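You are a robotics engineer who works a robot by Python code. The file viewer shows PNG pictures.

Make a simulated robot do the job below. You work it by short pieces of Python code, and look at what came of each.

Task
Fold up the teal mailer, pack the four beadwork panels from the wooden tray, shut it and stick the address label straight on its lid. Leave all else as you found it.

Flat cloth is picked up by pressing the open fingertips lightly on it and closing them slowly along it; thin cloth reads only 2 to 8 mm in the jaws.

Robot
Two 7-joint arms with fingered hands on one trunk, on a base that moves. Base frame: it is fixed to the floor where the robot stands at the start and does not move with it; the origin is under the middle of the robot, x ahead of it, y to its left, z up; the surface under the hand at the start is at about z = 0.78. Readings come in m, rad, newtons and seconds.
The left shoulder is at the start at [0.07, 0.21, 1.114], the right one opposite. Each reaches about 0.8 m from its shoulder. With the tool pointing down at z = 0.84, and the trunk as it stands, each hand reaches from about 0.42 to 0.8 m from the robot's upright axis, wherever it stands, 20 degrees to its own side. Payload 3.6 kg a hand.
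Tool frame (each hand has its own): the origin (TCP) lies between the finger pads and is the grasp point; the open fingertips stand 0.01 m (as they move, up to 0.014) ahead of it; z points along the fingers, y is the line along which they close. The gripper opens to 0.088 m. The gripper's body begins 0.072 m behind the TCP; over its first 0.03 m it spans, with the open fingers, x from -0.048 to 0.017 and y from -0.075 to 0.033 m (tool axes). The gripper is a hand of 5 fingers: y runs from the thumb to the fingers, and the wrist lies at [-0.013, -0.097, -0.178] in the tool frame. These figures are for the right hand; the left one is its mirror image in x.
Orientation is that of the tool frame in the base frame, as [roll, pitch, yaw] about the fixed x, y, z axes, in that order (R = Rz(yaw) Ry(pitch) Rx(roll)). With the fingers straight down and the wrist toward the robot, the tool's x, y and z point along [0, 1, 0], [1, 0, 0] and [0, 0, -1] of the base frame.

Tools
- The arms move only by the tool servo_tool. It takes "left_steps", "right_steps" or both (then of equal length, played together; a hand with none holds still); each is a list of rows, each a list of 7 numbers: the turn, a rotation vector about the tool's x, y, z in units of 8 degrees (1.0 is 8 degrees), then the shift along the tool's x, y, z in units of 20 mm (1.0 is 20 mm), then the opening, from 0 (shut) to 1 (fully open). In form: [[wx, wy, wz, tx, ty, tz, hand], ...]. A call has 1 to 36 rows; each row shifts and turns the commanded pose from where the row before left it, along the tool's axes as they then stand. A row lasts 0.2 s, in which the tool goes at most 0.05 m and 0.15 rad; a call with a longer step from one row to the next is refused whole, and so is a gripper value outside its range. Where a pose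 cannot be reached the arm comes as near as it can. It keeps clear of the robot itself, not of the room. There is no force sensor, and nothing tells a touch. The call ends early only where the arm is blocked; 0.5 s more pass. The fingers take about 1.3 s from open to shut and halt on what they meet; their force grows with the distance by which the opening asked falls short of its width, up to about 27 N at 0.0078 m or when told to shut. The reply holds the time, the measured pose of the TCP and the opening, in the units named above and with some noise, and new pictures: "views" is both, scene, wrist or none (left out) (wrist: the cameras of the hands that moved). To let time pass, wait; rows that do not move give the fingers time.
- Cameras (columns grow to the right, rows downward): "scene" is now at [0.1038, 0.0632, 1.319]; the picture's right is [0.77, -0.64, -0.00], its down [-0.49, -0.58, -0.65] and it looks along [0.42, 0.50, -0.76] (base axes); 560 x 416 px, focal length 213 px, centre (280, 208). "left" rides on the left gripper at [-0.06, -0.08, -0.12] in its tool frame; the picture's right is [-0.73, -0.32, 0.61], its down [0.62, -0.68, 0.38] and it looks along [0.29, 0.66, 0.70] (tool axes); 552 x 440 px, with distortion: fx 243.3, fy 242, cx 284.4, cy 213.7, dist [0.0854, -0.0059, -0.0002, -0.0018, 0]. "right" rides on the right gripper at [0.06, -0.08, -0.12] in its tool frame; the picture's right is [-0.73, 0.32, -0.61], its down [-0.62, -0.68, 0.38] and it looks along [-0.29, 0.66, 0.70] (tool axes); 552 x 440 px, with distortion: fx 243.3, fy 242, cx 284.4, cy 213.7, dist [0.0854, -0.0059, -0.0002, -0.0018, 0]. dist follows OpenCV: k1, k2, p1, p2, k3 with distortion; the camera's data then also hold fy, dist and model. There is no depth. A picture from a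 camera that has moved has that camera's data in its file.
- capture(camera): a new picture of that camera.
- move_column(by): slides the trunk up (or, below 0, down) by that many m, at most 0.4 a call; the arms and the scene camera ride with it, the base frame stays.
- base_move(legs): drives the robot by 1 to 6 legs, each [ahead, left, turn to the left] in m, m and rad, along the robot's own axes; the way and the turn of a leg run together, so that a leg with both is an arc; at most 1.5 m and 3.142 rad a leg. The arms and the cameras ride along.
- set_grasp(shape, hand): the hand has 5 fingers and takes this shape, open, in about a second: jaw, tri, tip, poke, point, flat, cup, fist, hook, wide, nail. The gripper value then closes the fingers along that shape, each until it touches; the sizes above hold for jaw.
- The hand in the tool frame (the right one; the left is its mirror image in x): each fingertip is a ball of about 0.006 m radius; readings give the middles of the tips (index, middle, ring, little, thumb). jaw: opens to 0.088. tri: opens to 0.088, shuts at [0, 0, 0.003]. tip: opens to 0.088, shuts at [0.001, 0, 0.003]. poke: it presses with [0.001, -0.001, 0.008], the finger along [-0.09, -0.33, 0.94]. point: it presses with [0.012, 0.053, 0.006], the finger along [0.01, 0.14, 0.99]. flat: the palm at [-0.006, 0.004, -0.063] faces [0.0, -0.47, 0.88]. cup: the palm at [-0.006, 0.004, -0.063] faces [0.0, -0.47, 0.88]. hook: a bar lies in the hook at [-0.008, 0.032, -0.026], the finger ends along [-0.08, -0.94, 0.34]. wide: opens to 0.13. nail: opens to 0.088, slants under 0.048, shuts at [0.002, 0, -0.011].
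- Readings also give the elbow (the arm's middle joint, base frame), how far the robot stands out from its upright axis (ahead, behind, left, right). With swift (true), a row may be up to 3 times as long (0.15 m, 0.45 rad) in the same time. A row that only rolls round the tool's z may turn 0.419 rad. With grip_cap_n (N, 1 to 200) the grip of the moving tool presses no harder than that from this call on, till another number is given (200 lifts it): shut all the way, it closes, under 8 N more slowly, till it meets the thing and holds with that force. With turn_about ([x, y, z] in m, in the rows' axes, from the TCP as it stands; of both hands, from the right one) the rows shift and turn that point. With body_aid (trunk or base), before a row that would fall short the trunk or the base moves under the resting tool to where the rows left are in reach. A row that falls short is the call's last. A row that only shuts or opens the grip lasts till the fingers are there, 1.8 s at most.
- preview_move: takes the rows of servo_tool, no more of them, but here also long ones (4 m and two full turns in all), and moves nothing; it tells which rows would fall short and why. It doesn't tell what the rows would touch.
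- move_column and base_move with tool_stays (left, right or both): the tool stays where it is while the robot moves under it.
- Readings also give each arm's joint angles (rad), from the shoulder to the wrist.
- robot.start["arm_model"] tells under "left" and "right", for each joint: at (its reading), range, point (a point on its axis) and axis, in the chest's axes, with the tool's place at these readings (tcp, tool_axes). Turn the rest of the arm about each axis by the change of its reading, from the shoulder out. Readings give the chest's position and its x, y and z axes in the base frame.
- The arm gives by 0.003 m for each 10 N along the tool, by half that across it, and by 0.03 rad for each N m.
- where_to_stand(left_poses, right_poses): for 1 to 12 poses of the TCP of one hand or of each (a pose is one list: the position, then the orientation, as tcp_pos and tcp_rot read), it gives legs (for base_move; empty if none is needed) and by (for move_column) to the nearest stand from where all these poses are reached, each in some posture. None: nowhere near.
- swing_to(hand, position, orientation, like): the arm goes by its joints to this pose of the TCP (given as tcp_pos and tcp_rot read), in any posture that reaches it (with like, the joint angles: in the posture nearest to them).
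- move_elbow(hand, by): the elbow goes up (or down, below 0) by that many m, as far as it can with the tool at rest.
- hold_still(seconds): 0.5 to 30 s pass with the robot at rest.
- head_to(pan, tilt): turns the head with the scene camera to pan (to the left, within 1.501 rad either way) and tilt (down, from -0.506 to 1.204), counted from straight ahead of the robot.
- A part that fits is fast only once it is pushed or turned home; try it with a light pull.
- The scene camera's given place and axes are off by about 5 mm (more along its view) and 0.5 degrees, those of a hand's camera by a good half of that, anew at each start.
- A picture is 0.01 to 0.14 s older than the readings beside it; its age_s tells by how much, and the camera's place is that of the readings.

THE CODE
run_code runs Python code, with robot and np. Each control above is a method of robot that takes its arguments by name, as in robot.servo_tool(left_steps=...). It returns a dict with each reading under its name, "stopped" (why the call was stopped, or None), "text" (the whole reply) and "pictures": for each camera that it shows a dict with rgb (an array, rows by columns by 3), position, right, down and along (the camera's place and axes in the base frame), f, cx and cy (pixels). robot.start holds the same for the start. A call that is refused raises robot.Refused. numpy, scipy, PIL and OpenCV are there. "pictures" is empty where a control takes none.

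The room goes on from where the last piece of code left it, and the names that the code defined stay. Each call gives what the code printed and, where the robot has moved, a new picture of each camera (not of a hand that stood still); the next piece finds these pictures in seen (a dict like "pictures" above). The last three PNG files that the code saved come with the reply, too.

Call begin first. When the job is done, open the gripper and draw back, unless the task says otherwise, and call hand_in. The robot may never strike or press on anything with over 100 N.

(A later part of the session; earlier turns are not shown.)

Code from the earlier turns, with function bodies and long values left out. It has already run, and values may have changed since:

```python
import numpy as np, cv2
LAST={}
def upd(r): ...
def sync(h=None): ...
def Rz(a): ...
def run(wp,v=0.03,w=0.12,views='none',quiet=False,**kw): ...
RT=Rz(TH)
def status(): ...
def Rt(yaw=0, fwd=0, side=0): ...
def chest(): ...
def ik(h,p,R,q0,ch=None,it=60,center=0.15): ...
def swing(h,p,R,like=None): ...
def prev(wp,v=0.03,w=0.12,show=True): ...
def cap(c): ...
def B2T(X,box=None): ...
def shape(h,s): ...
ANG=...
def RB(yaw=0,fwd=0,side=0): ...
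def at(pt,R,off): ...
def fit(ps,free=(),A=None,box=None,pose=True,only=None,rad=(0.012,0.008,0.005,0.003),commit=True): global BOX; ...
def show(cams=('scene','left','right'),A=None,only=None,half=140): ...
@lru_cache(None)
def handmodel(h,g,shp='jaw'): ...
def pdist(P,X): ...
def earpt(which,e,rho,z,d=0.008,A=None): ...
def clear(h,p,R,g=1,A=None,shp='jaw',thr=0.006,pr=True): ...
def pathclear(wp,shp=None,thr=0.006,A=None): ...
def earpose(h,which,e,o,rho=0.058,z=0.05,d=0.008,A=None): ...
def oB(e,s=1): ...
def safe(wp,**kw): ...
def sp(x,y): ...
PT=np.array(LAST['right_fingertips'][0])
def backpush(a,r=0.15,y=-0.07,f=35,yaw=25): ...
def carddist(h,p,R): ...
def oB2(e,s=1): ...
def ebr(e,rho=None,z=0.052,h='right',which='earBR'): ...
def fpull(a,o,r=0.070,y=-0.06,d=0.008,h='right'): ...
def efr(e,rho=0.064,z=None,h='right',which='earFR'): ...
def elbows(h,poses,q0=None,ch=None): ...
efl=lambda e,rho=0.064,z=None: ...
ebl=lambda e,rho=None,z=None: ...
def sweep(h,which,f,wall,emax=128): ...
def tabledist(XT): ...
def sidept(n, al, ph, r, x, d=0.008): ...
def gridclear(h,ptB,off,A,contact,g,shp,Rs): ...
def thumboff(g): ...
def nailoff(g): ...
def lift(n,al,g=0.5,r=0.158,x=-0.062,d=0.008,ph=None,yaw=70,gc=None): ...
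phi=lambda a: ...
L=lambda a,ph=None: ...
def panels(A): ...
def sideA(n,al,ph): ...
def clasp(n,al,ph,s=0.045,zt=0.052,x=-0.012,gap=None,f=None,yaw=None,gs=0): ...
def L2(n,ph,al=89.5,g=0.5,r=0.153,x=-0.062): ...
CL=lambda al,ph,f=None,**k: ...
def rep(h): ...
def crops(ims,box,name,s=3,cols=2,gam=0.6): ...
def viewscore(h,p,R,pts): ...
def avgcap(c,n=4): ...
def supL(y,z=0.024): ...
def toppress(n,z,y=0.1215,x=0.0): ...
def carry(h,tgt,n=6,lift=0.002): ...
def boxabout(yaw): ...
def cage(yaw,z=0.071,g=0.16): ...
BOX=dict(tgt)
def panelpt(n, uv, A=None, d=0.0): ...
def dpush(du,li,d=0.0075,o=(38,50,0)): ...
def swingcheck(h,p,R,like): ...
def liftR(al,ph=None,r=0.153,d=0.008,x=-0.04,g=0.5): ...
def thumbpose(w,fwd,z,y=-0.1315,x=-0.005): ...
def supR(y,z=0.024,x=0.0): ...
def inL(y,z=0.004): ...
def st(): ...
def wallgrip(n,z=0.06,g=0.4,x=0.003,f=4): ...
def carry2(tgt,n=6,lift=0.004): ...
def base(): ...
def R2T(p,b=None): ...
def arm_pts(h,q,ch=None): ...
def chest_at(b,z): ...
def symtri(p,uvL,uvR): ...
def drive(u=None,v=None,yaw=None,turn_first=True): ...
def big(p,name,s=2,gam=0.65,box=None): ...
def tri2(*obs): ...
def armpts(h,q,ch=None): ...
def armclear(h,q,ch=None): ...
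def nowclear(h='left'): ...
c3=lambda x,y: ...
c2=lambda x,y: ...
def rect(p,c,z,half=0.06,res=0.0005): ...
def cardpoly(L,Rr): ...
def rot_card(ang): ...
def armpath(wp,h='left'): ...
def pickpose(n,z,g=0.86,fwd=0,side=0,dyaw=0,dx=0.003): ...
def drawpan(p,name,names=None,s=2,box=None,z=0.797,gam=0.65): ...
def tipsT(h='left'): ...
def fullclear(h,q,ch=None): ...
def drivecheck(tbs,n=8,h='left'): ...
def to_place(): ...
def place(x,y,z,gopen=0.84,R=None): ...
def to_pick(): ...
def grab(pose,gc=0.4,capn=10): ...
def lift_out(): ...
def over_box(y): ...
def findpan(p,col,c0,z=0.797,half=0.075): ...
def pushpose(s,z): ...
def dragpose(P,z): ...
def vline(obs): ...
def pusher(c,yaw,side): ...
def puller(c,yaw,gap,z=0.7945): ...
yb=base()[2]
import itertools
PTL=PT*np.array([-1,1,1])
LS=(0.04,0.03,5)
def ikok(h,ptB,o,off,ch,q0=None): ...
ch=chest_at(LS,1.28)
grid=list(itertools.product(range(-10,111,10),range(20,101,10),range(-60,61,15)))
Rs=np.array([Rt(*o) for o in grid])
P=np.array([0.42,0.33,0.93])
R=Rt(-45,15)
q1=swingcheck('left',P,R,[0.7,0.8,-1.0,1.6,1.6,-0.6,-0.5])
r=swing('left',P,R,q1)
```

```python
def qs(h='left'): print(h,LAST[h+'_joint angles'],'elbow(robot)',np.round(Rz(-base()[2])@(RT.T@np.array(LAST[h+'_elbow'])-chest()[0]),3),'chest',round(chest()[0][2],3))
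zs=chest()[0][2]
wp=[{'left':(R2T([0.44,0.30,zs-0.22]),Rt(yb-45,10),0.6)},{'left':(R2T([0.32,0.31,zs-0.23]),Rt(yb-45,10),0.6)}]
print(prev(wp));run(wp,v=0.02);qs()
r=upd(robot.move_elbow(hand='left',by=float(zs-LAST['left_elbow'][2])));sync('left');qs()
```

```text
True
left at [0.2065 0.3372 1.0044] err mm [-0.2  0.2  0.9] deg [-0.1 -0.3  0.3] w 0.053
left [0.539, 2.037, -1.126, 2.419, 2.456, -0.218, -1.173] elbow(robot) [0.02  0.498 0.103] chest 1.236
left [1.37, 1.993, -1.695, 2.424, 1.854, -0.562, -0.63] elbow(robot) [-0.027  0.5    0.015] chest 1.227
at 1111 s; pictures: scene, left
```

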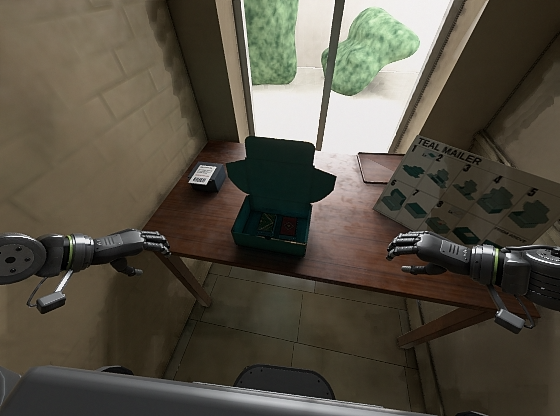

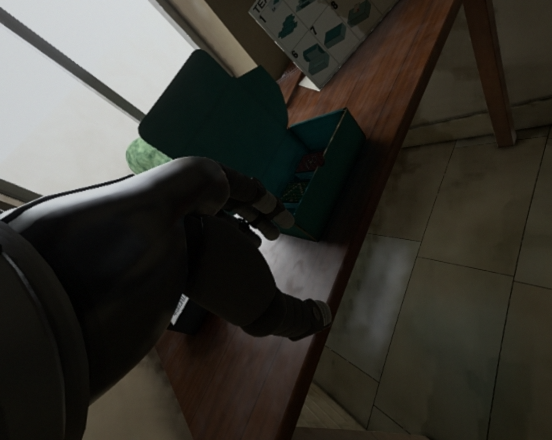

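```python
r=upd(robot.move_elbow(hand='left',by=-0.03));sync('left');qs()
zs=chest()[0][2]
run([{'left':(R2T([0.52,0.24,zs-0.21]),Rt(yb-50,10),0.6)}],v=0.02);qs()
sync('right');qs('right')
run([{'right':(R2T([0.30,-0.27,zs-0.2]),Rt(yb+55,15),0.3)}],v=0.02);qs('right')
r=upd(robot.move_elbow(hand='right',by=float(zs-0.03-LAST['right_elbow'][2])));sync('right');qs('right')
run([{'right':(R2T([0.50,-0.18,zs-0.22]),Rt(yb+55,30),0.3)}],v=0.02);qs('right');sync('left');qs()
```

```text
left [1.368, 1.991, -1.695, 2.424, 1.855, -0.56, -0.632] elbow(robot) [-0.027  0.5    0.015] chest 1.227
left at [0.4126 0.2856 1.0164] err mm [-0.1 -1.8 -1. ] deg [-0.3  0.2 -0. ] w 0.053
left [1.44, 1.236, -1.597, 1.871, 1.773, -0.651, -0.387] elbow(robot) [ 0.192  0.487 -0.018] chest 1.233
right [0.042, 1.855, -0.59, 2.349, 0.101, 0.278, 1.133] elbow(robot) [ 0.088 -0.511  0.073] chest 1.233
right at [ 0.2452 -0.2418  1.0275] err mm [0.3 0.2 0.1] deg [ 0.  -0.2 -0.2] w 0.0259
right [0.311, 2.131, -0.99, 2.477, 0.197, 0.297, 1.002] elbow(robot) [ 0.039 -0.486  0.143] chest 1.242
right [1.3, 2.009, -1.665, 2.478, -1.03, 0.543, 2.175] elbow(robot) [-0.03  -0.501  0.025] chest 1.24
right at [ 0.4324 -0.1317  1.0062] err mm [-2.5  0.8 -1.2] deg [0.  0.3 0.4] w 0.0259
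right [1.155, 1.265, -1.536, 1.953, -0.764, 0.258, 1.998] elbow(robot) [ 0.177 -0.493 -0.049] chest 1.251
left [1.388, 1.23, -1.587, 1.862, 1.754, -0.618, -0.401] elbow(robot) [ 0.191  0.494 -0.028] chest 1.251
at 1121 s; pictures: scene, right, left
```

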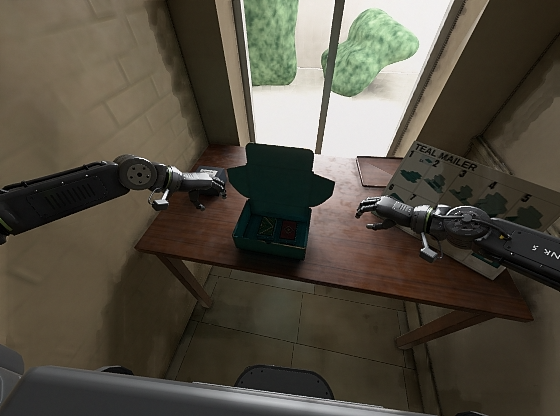

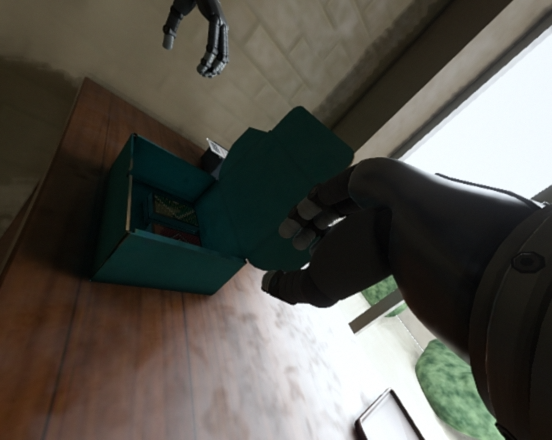

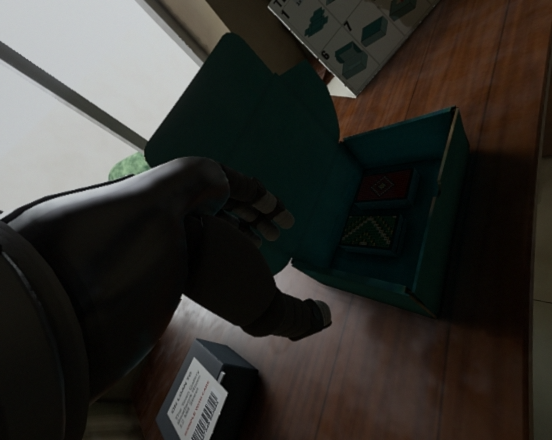

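```python
LS=(0.02,0.02,5);ch=chest_at(LS,1.25)
grid=list(itertools.product(range(-110,11,15),range(-20,71,10),range(-45,46,15)));Rs=np.array([Rt(*o) for o in grid])
for t in (0,30,60,90,118):
    pt=panelpt('tuck',(0.325+0.056,-0.02),dict(tuck=t),-0.0075)
    sc=gridclear('left',pt,PTL,dict(tuck=t),(['index'],['tuck']),1,'point',Rs)
    print('pusher',t,np.round(pt,3));n=0
    for i in np.argsort(-sc)[:80]:
        q,e,mg,el=ikok('left',pt,grid[i],PTL,ch)
        if e<0.001 and mg>0.25:
            print('   ',grid[i],round(sc[i],4),np.round(q,2),round(mg,2),np.round(el,2));n+=1
            if n>=4: break
for o in [(-75,20,-15),(-90,30,-15),(-90,35,-20),(-100,30,0),(-105,35,0)]:
    out=[]
    for t in (-15,0,30,60,90,118):
        pt=panelpt('tuck',(0.325+0.056,-0.02),dict(tuck=t),-0.0075);q,e,mg,el=ikok('left',pt,o,PTL,ch)
        out.append((round(float(gridclear('left',pt,PTL,dict(tuck=max(t,0)),(['index'],['tuck']),1,'point',np.array([Rt(*o)]))[0])*1000),round(float(mg),2) if e<0.001 else None))
    print(o,out)
```

```text
pusher 0 [ 0.113 -0.02   0.299]
    (10, -20, -15) 0.0067 [ 1.76  0.58 -1.73  1.67  1.54 -1.16  1.24] 0.26 [0.32 0.4  1.3 ]
    (-5, 70, 45) 0.0061 [ 0.19  0.38 -0.51  1.93 -0.69 -0.25  0.27] 0.58 [0.14 0.34 0.97]
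    (-5, 70, 30) 0.0061 [ 0.09  0.17 -0.37  1.89 -0.66 -0.12  0.29] 0.57 [0.12 0.28 0.95]
    (-5, 70, 15) 0.006 [ 0.03 -0.01 -0.27  1.85 -0.57 -0.03  0.29] 0.39 [0.11 0.23 0.94]
pusher 30 [ 0.084 -0.02   0.298]
pusher 60 [ 0.06  -0.02   0.282]
    (-20, -20, -15) 0.0162 [ 1.69  0.71 -1.68  1.74  1.7  -1.13  0.62] 0.28 [0.3  0.43 1.28]
    (-95, -20, 15) 0.0158 [ 1.73  0.61 -1.7   1.61  1.72 -1.13 -0.8 ] 0.28 [0.32 0.41 1.29]
    (-80, -20, 15) 0.0152 [ 1.76  0.63 -1.74  1.71  1.6  -1.12 -0.43] 0.29 [0.32 0.41 1.3 ]
    (-50, -10, -15) 0.0149 [ 1.57  0.72 -1.58  1.58  1.88 -1.12 -0.1 ] 0.29 [0.3  0.43 1.25]
pusher 90 [ 0.046 -0.02   0.256]
    (10, -20, -15) 0.0198 [ 1.67  0.71 -1.72  1.98  1.35 -1.15  1.46] 0.26 [0.3  0.43 1.27]
    (-5, -20, -15) 0.0198 [ 1.63  0.74 -1.67  1.91  1.47 -1.12  1.06] 0.3 [0.3  0.44 1.26]
    (-20, -20, -15) 0.0198 [ 1.61  0.73 -1.66  1.8   1.62 -1.11  0.66] 0.3 [0.3  0.44 1.26]
    (-35, -20, -15) 0.0198 [ 1.63  0.69 -1.68  1.67  1.79 -1.14  0.26] 0.28 [0.31 0.43 1.26]
pusher 118 [ 0.048 -0.02   0.228]
    (-5, 0, -15) 0.0199 [ 1.24  0.83 -1.47  2.16  0.77 -1.12  1.36] 0.3 [0.27 0.46 1.18]
    (-50, 0, 0) 0.0199 [ 1.32  0.86 -1.47  1.9   1.33 -0.9   0.11] 0.52 [0.27 0.46 1.2 ]
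    (-35, 0, 0) 0.0198 [ 1.33  0.85 -1.5   2.04  1.04 -0.98  0.59] 0.43 [0.27 0.46 1.2 ]
    (-5, 10, -15) 0.0198 [ 1.    0.83 -1.33  2.23  0.44 -1.16  1.41] 0.25 [0.25 0.46 1.13]
(-75, 20, -15) [(-3, 0.18), (-6, 0.22), (-4, 0.28), (4, 0.34), (7, 0.38), (-6, 0.39)]
(-90, 30, -15) [(9, None), (-5, None), (-1, 0.0), (3, 0.08), (-2, 0.11), (-8, 0.1)]
(-90, 35, -20) [(10, None), (-5, None), (-2, None), (1, 0.05), (-8, 0.08), (-18, 0.06)]
(-100, 30, 0) [(15, None), (0, None), (3, None), (5, None), (5, 0.03), (-8, 0.02)]
(-105, 35, 0) [(18, None), (4, None), (4, None), (4, None), (-1, None), (-9, None)]
at 1121 s; pictures: none, as the robot has not moved
```

```python
MIDT=np.array([0,0,0.003])
def hh(pl,Rl_,gl,sl,pr,Rr_,gr,sr):
    A_,_=handmodel('left',round(gl,2),sl);B_,_=handmodel('right',round(gr,2),sr)
    X=pl+A_[:,:3]@Rl_.T;Y=pr+B_[:,:3]@Rr_.T
    return float((np.linalg.norm(X[:,None]-Y[None],axis=2)-A_[:,3][:,None]-B_[:,3][None]).min())
def gclear(h,ptB,off,A,contact,g,shp,o):
    S,N=handmodel(h,g,shp);X=np.asarray(ptB)+(S[:,:3]-off)@Rt(*o).T;tipnear=S[:,2]>-0.012;best=(9,'')
    for n,P_ in panels({**ANG,**A}).items():
        if n.startswith('slot'): continue
        d=pdist(P_,X)-S[:,3]
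        if n in contact[1]: d=d+np.where(np.isin(N,contact[0]),np.where(tipnear,0.02,0.006),0)
        if d.min()<best[0]: best=(round(float(d.min()),4),str(N[d.argmin()])+'-'+n)
    return best
HO=(50,70,60);hpt=lambda li=2,d=0.0075: panelpt('lid',(0.165+0.112,-0.045),dict(lid=li),d)
ph_=at(B2T(hpt()),RB(*HO),PT)
for LS,zc in [((0.06,0.02,5),1.33),((0.10,0.02,5),1.35)]:
    ch=chest_at(LS,zc);q,e,mg,el=ikok('right',hpt(),HO,PT,ch);print(LS,zc,'holder',np.round(q,2),round(e,3),round(mg,2))
    for t,o in [(-15,(-90,0,-6)),(0,(-90,0,-6)),(30,(-90,0,0)),(60,(-90,0,5)),(90,(-90,0,5)),(118,(-90,0,-3))]:
        pt=panelpt('tuck',(0.325+0.055,-0.02),dict(tuck=t),-0.0075);q,e,mg,el=ikok('left',pt,o,MIDT,ch)
        print('  ',t,gclear('left',pt,MIDT,dict(tuck=max(t,0)),(['index','thumb'],['tuck']),0.5,'tip',o),np.round(q,2),round(e,3),round(mg,2),np.round(el,2),'hh %.3f'%hh(at(B2T(pt),RB(*o),MIDT),RB(*o),0.5,'tip',ph_,RB(*HO),1,'point'))
print(gclear('right',hpt(),PT,dict(tuck=118),(['index'],['lid']),1,'point',HO))
```

```text
(0.06, 0.02, 5) 1.33 holder [ 0.18  0.29 -0.93  1.34  0.89  0.56  0.54] 0.0 0.69
   -15 (0.0151, 'index-tuck') [ 1.41  0.38 -1.54  1.06  2.08 -1.22 -1.09] 0.0 0.2 [0.39 0.35 1.28] hh 0.091
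   0 (0.0011, 'index-tuck') [ 1.41  0.43 -1.54  1.17  2.06 -1.19 -1.03] 0.0 0.22 [0.39 0.36 1.29] hh 0.092
   30 (0.0087, 'index-tuck') [ 1.37  0.57 -1.5   1.46  1.9  -1.07 -0.91] 0.0 0.34 [0.37 0.4  1.28] hh 0.088
   60 (0.016, 'index-tuck') [ 1.3   0.66 -1.47  1.66  1.74 -0.98 -0.82] 0.0 0.43 [0.35 0.42 1.26] hh 0.076
   90 (0.0202, 'index-tuck') [ 1.23  0.67 -1.47  1.69  1.69 -0.94 -0.82] 0.0 0.47 [0.34 0.42 1.25] hh 0.054
   118 (0.0162, 'ring-tuck') [ 1.21  0.6  -1.5   1.52  1.82 -1.01 -0.9 ] 0.0 0.4 [0.35 0.4  1.24] hh 0.029
(0.1, 0.02, 5) 1.35 holder [ 0.11  0.3  -0.98  1.35  0.88  0.64  0.51] 0.0 0.7
   -15 (0.0151, 'index-tuck') [ 1.35  0.5  -1.53  1.31  1.99 -1.13 -0.98] 0.0 0.28 [0.41 0.38 1.29] hh 0.091
   0 (0.0011, 'index-tuck') [ 1.35  0.54 -1.53  1.4   1.97 -1.11 -0.93] 0.0 0.3 [0.41 0.39 1.29] hh 0.092
   30 (0.0087, 'index-tuck') [ 1.3   0.66 -1.49  1.65  1.81 -1.01 -0.81] 0.0 0.4 [0.39 0.42 1.28] hh 0.088
   60 (0.016, 'index-tuck') [ 1.23  0.73 -1.48  1.82  1.64 -0.93 -0.73] 0.0 0.49 [0.37 0.44 1.27] hh 0.076
   90 (0.0202, 'index-tuck') [ 1.17  0.74 -1.49  1.84  1.57 -0.89 -0.72] 0.0 0.52 [0.36 0.44 1.26] hh 0.054
   118 (0.0162, 'ring-tuck') [ 1.14  0.67 -1.5   1.68  1.72 -0.95 -0.82] 0.0 0.46 [0.37 0.42 1.25] hh 0.029
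(0.0126, 'little-dustR')
at 1121 s; pictures: none, as the robot has not moved
```

```python
r=upd(robot.move_column(by=0.085));sync('left');sync('right')
safe([{'left':(R2T([0.45,0.24,1.12]),Rt(yb-60,10),0.6),'right':(R2T([0.44,-0.20,1.06]),Rt(yb+55,35),0.3)}])
assert drivecheck([(0.075,0.02,5)])>0.03 and drivecheck([(0.075,0.02,5)],h='right')>0.03
drive(0.075,0.02,5)
r=upd(robot.head_to(pan=0.12,tilt=1.0))
shape('left','tip');shape('right','point')
qs();qs('right');print(np.array(LAST['right_fingertips']))
ps=[cap('scene'),cap('right'),cap('left')]
fit(ps,['front','back','lid','dustL','dustR'])
show()
```

```text
left at [0.3411 0.28   1.1193] err mm [-1.9 -0.4 -0.7] deg [ 0.2 -0.3 -0. ] w 0.053
right at [ 0.3741 -0.156   1.0607] err mm [-3.1  2.4  0.7] deg [-0.2 -0.4 -0.2] w 0.0259
drive to (0.075, 0.02, 5) card 0.590 box 0.059
drive to (0.075, 0.02, 5) card 0.224 box 0.109
drive None [0.079 0.025 4.84 ] out [0.501, 0.267, 0.574, 0.577]
left [1.365, 1.405, -1.532, 2.065, 1.892, -0.705, -0.609] elbow(robot) [ 0.146  0.51  -0.015] chest 1.334
right [0.476, 1.393, -1.025, 2.061, -0.175, 0.25, 1.23] elbow(robot) [ 0.119 -0.505 -0.063] chest 1.334
[[ 0.012   0.0563 -0.0015]
 [-0.0083 -0.0073 -0.0431]
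 [-0.0214 -0.0083 -0.0484]
 [-0.0326 -0.0087 -0.0522]
 [ 0.016   0.0286 -0.0235]]
fit [0.4913 0.1317] -0.09 {'front': np.float64(88.6), 'back': np.float64(86.5), 'lid': np.float64(-0.9), 'dustL': np.float64(-1.8), 'dustR': np.float64(-4.0)} n [307, 170, 220] med 0.56
at 1136 s; pictures: scene, right, left, a.png, b.png, c.png
```

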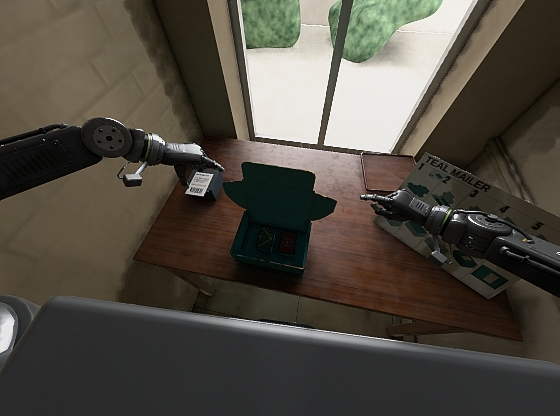

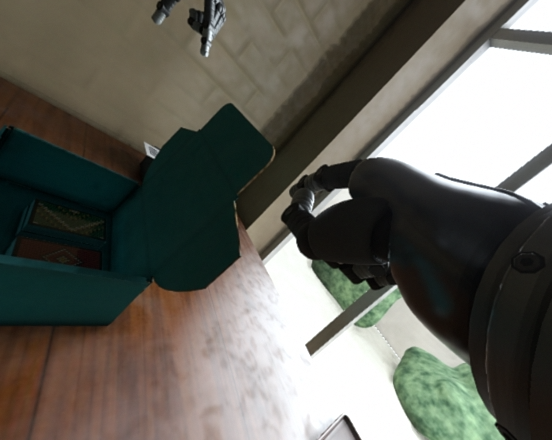

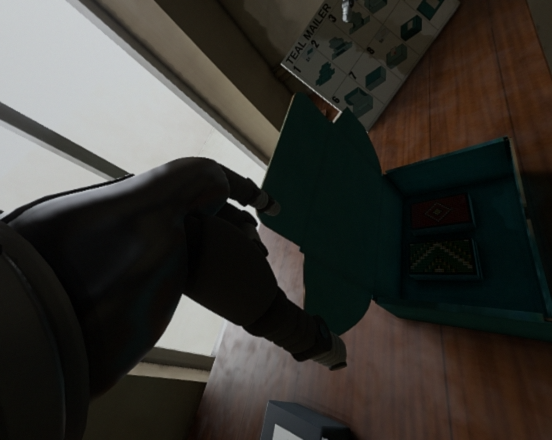

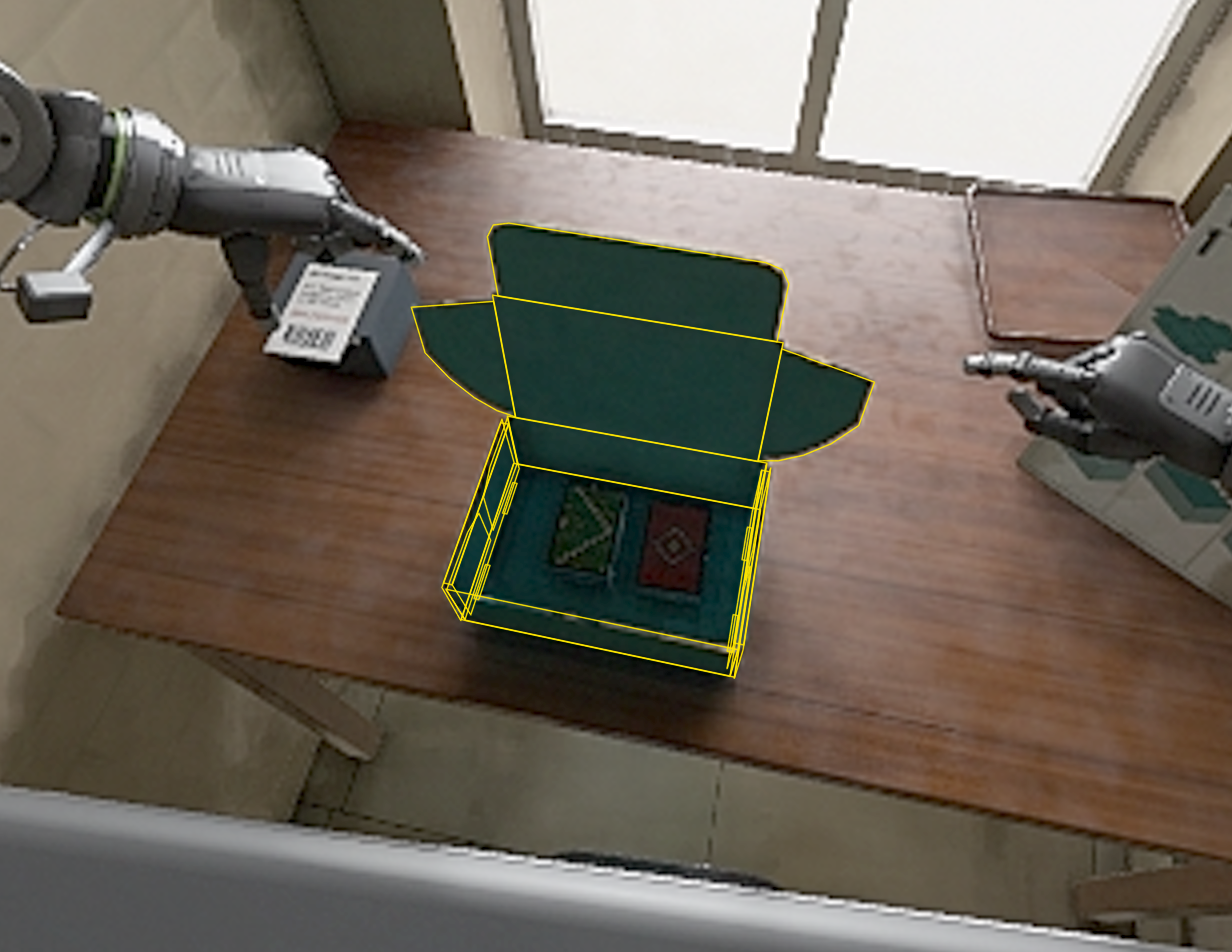

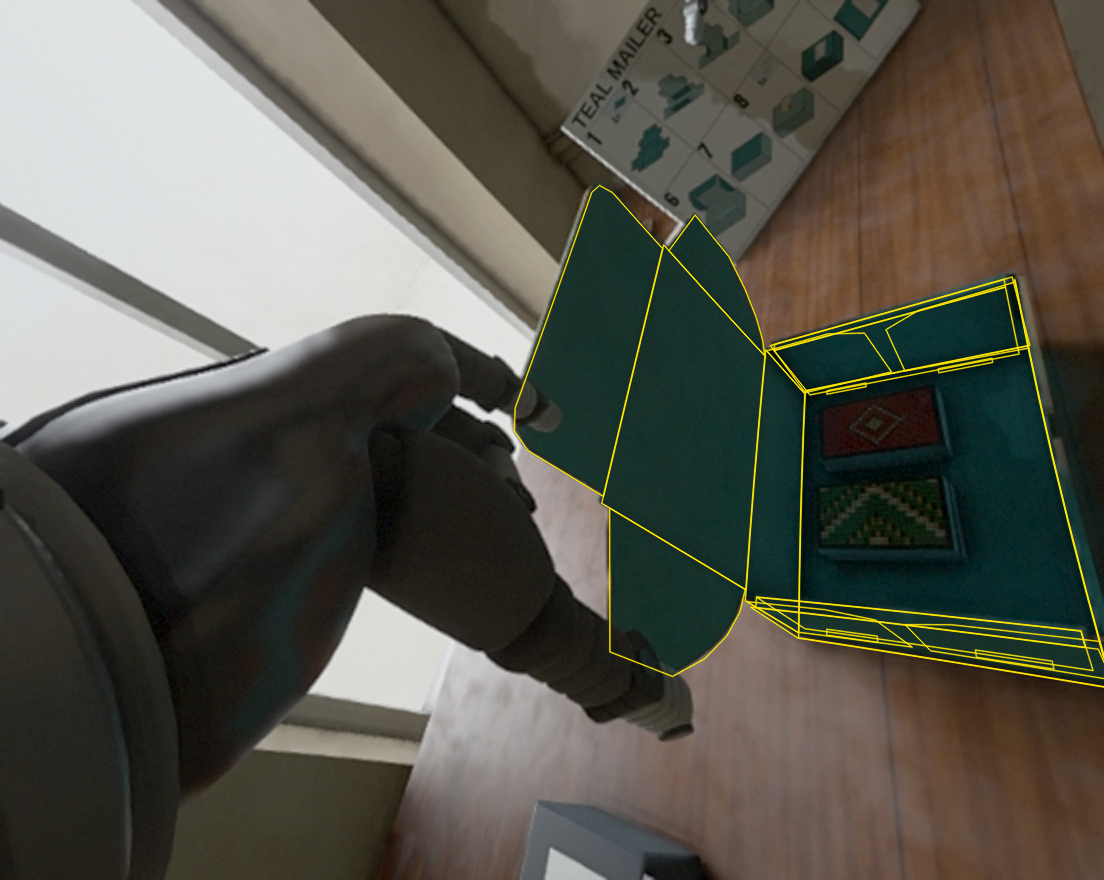

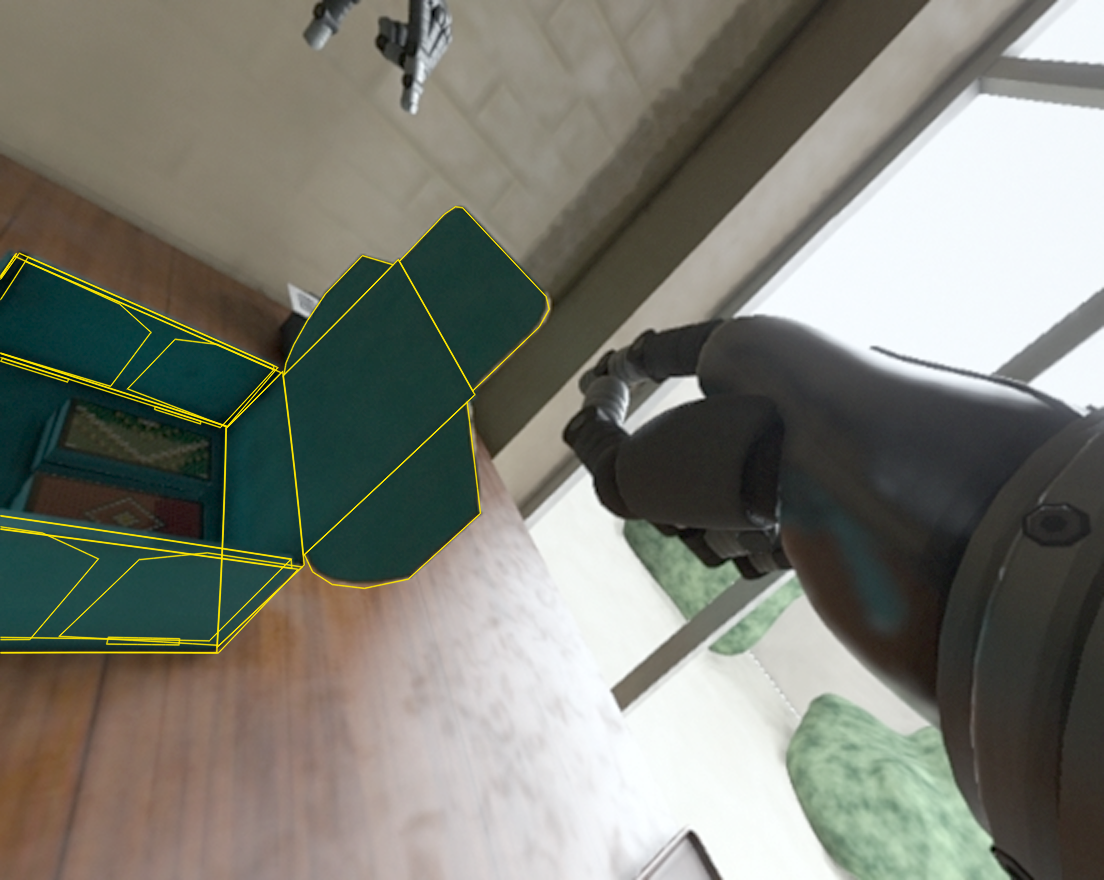

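```python
ANG.update(dustL=-1,dustR=-3.5)
def holder(li=0.5,back=0.0):
    R=RB(*HO);return at(B2T(hpt(li)),R,PT)-back*R[:,2],R,1.0
def tpush(t,li=0.5,r=0.055,dz=0):
    s=np.interp(t,[0,30,60,90,118],[-14,-6,3,5,-3]);R=RB(-90,0,s)
    return at(B2T(panelpt('tuck',(0.325+r,-0.02),dict(tuck=t,lid=li),-0.0075))+[0,0,dz],R,MIDT),R,0.5
wp=[{'left':(B2T([0.03,0.08,0.39]),RB(-85,0,-5),0.5),'right':holder(0.5,0.08)},{'left':tpush(-22,dz=0.06),'right':holder(0.5,0.03)},{'left':tpush(-18),'right':holder(0.5,0.0)}]
pathclear(wp,thr=0.01)
safe(wp,v=0.025);qs();qs('right')
show()
```

```text
left 28 {'index-tuck': (6, 26)}
right 28 {'index-lid': (3, 27)}
left at [0.6163 0.1101 1.0758] err mm [ 2.4 -1.4 -0.4] deg [0.3 0.  0.3] w 0.0433
right at [0.5359 0.0974 0.9385] err mm [ 1.1 -1.1 -2.8] deg [0.1 0.  0. ] w 0.0001
left [1.45, 0.354, -1.653, 1.031, 2.22, -1.262, -1.056] elbow(robot) [ 0.359  0.292 -0.038] chest 1.335
right [-0.033, 0.166, -0.637, 1.393, 0.314, 0.457, 0.876] elbow(robot) [ 0.081 -0.244 -0.306] chest 1.335
at 1144 s; pictures: scene, right, left, a.png, b.png, c.png
```

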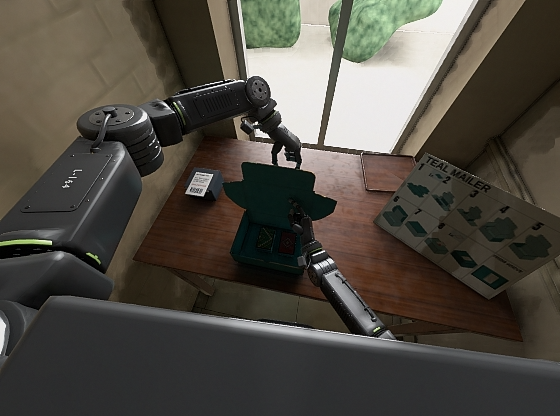

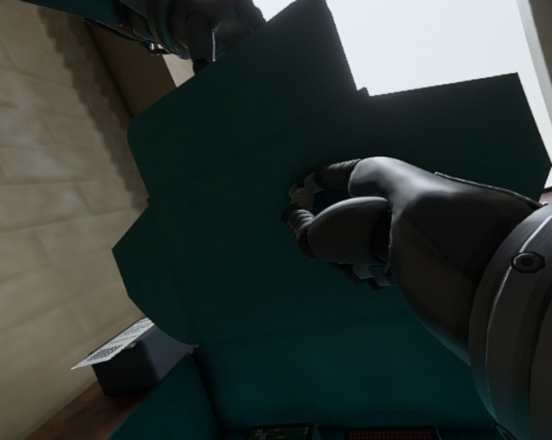

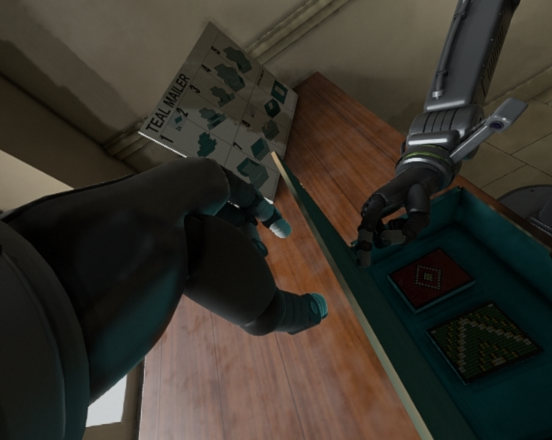

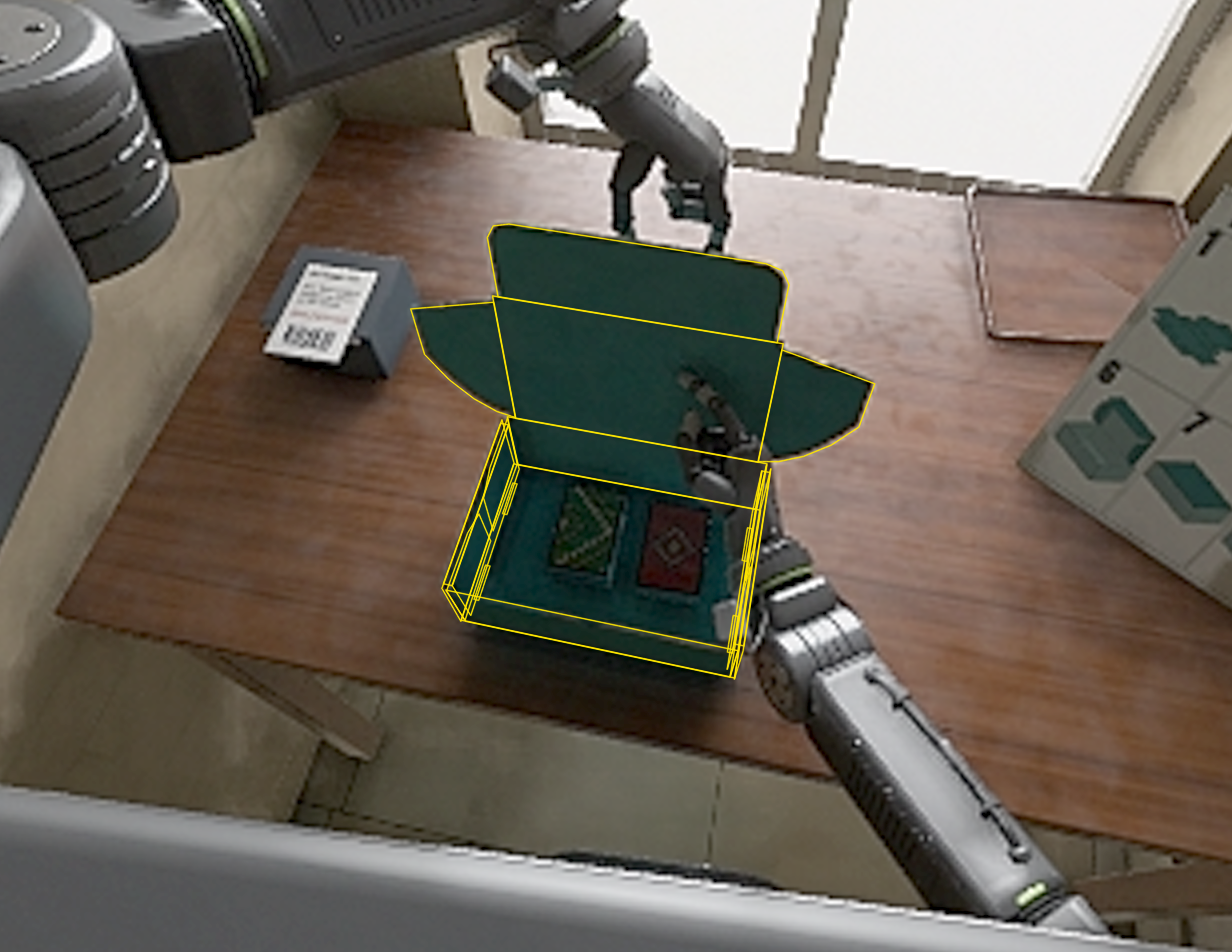

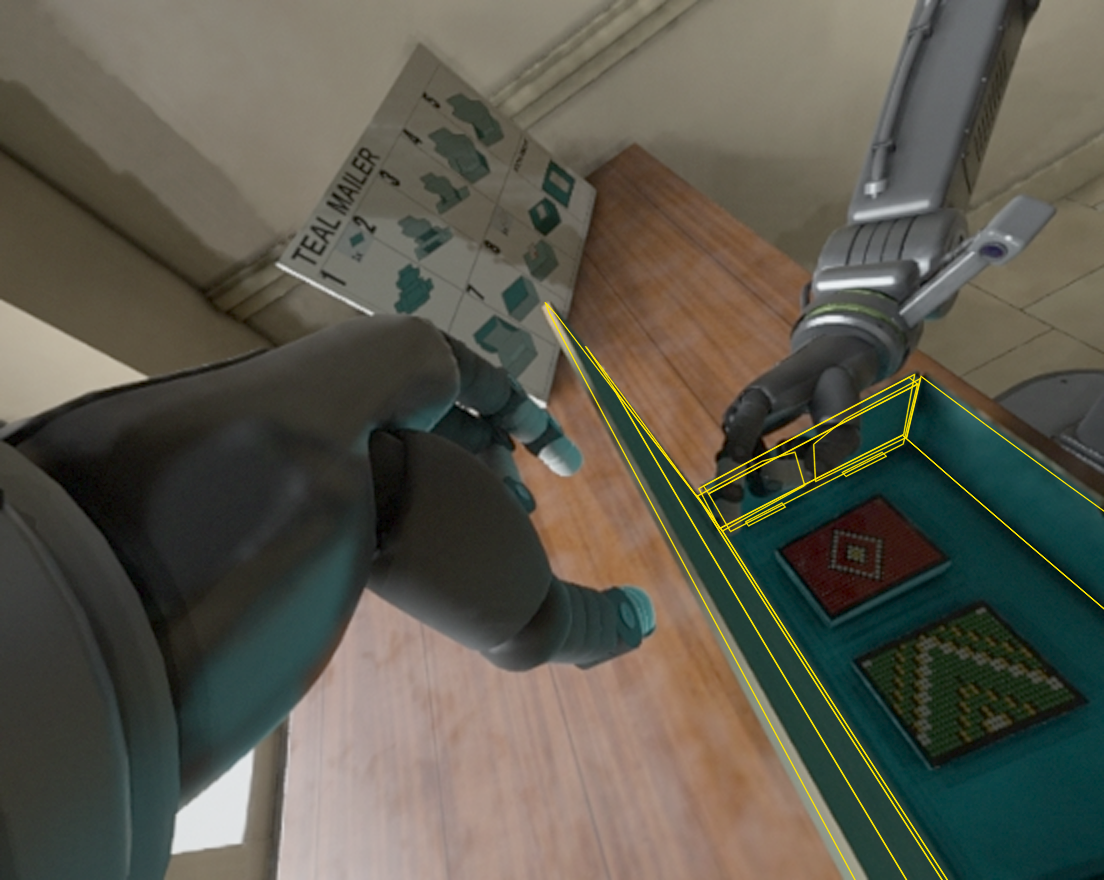

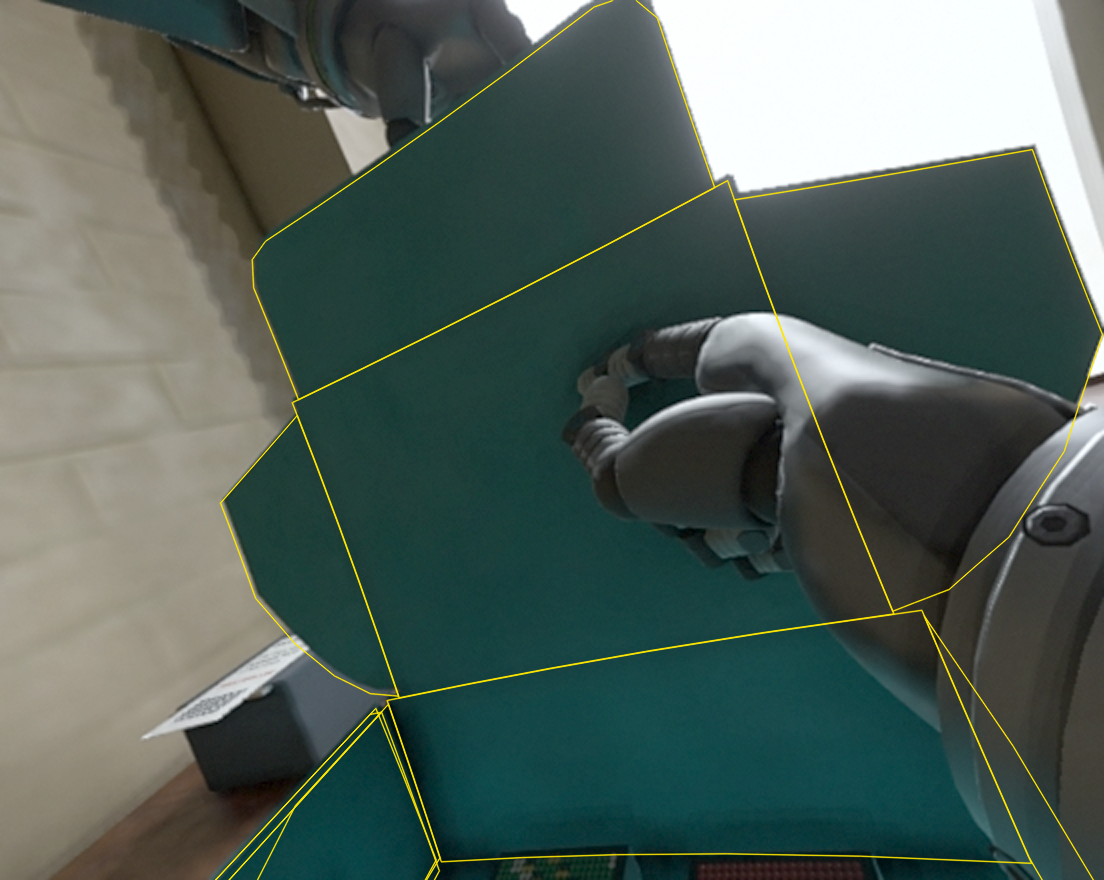

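```python
safe([{'left':tpush(t)} for t in (0,15,30,45,60)],v=0.012)
ANG.update(tuck=60,lid=0.5)
ps=[cap('scene'),cap('right'),cap('left')]
a,b=fit(ps,['back','lid','tuck'],commit=False)
show(['left','right'])
```

```text
left at [0.5479 0.1097 1.0645] err mm [ 3.6 -1.9  0.7] deg [-0.3  0.1  0. ] w 0.0456
fit [0.4917 0.1298] 1.11 {'back': np.float64(81.5), 'lid': np.float64(13.2), 'tuck': np.float64(40.2)} n [121, 52, 59] med 0.59
at 1146 s; pictures: scene, right, left, a.png, b.png
```

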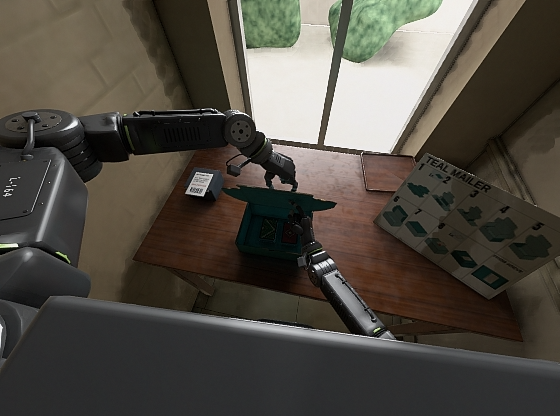

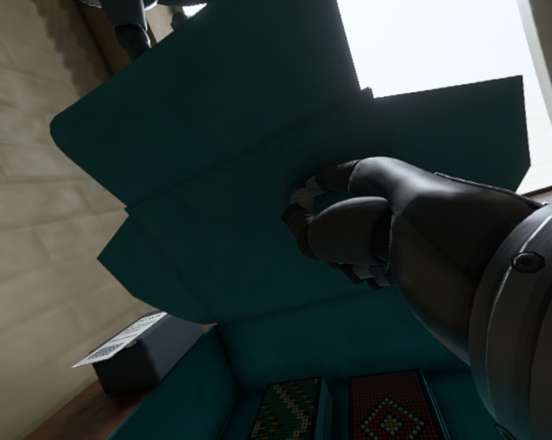

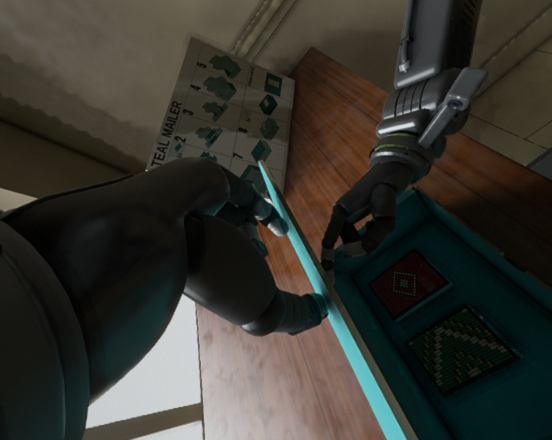

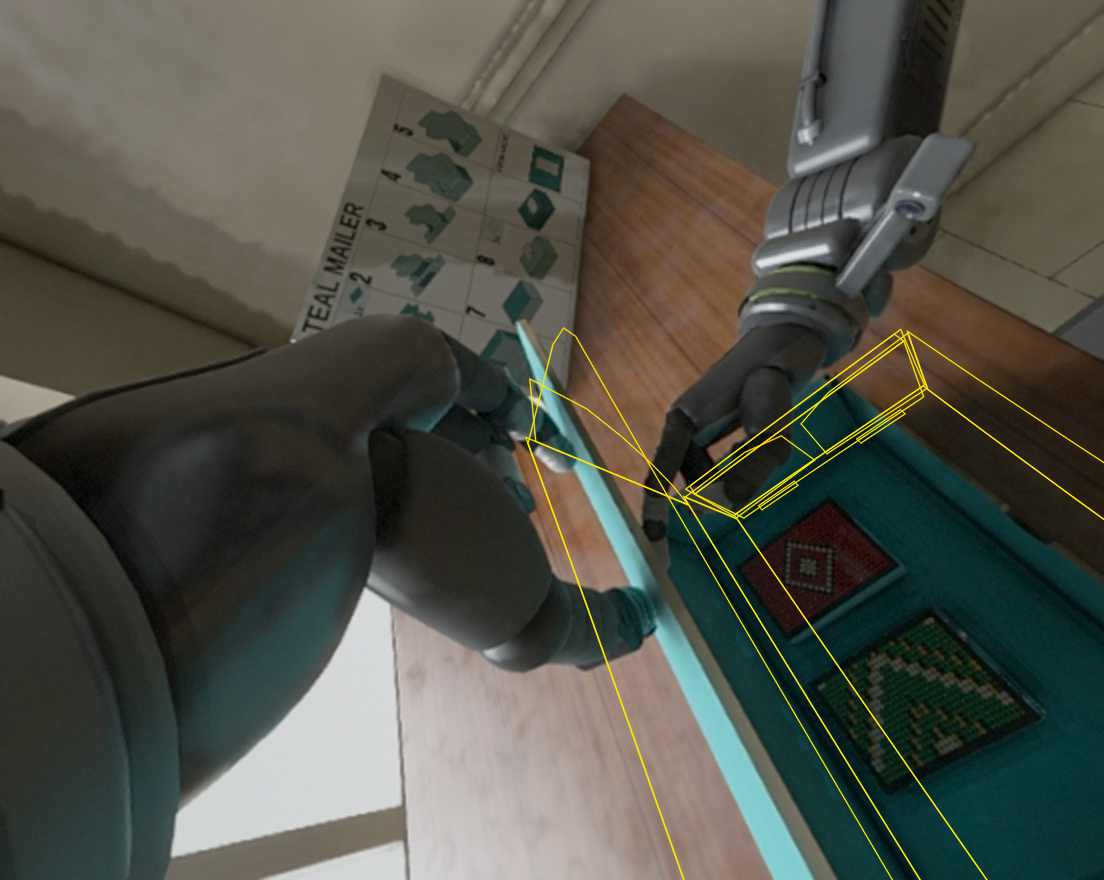

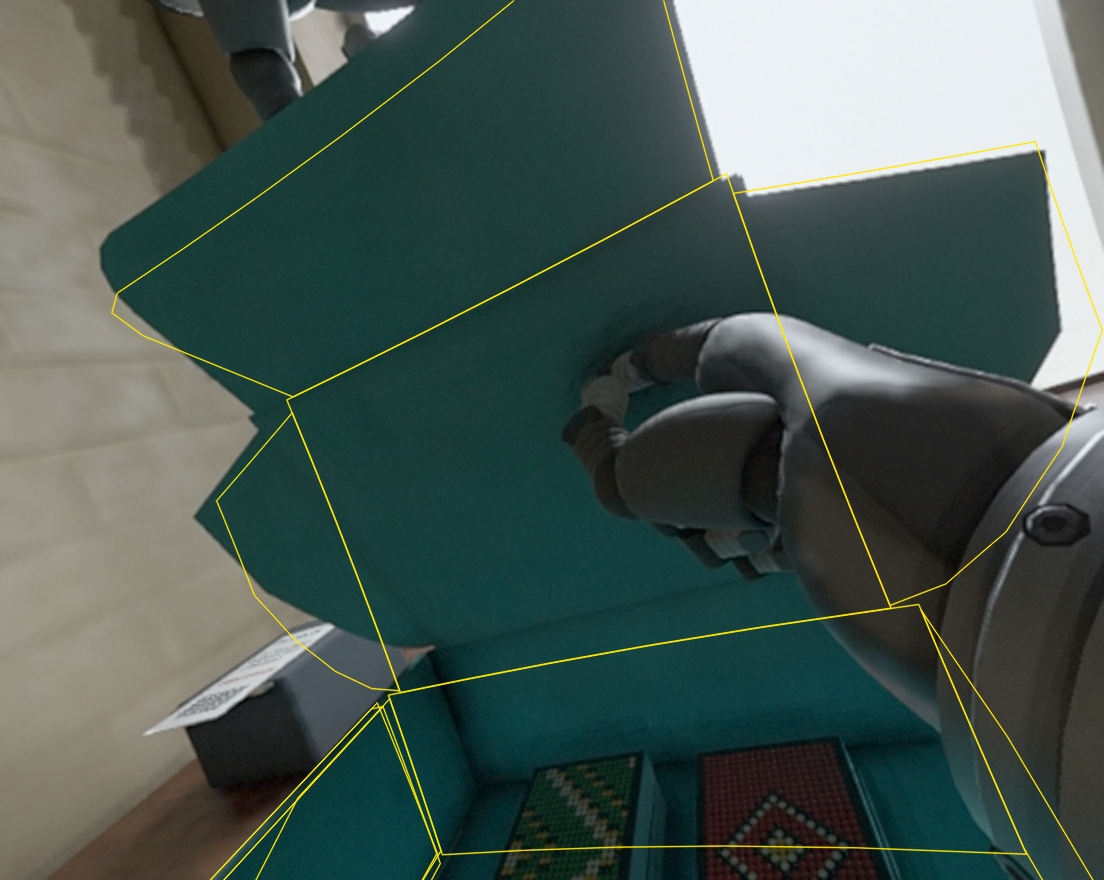

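```python
def multifit(ps,free,inits,A0=None):
    import io,contextlib
    res=[]
    for A,b in inits:
        buf=io.StringIO()
        with contextlib.redirect_stdout(buf): a,bb=fit(ps,free,A=A,box=b,commit=False)
        t=buf.getvalue();n=sum(eval(t[t.rindex(' n ')+3:t.rindex(' med')]));res.append((n,t,a,bb))
    res.sort(key=lambda x:-x[0])
    for x in res[:3]: print(x[1].replace('np.float64',''),end='')
    return res[0][2],res[0][3]
inits=[(dict(back=85,lid=li,tuck=t),{'c':np.array([u,0.13]),'yaw':y}) for u in (0.52,0.535) for y in (0,4) for li,t in((18,25),(26,20))]
a,b=multifit(ps,['back','lid','tuck'],inits);BOX0=dict(BOX);ANG0=dict(ANG)
back=[{'left':tpush(t)} for t in (45,30,15,0,-15)]
BOX=b;ANG.update(a)
show(['scene','left','right'])
```

```text
fit [0.5318 0.1303] 1.73 {'back': (82.1), 'lid': (24.7), 'tuck': (20.7)} n [228, 66, 169] med 0.6
fit [0.5321 0.1302] 2.95 {'back': (82.7), 'lid': (24.0), 'tuck': (20.7)} n [232, 71, 139] med 0.61
fit [0.5324 0.1307] 1.67 {'back': (88.5), 'lid': (19.1), 'tuck': (21.9)} n [218, 100, 99] med 0.61
at 1146 s; pictures: a.png, b.png, c.png
```

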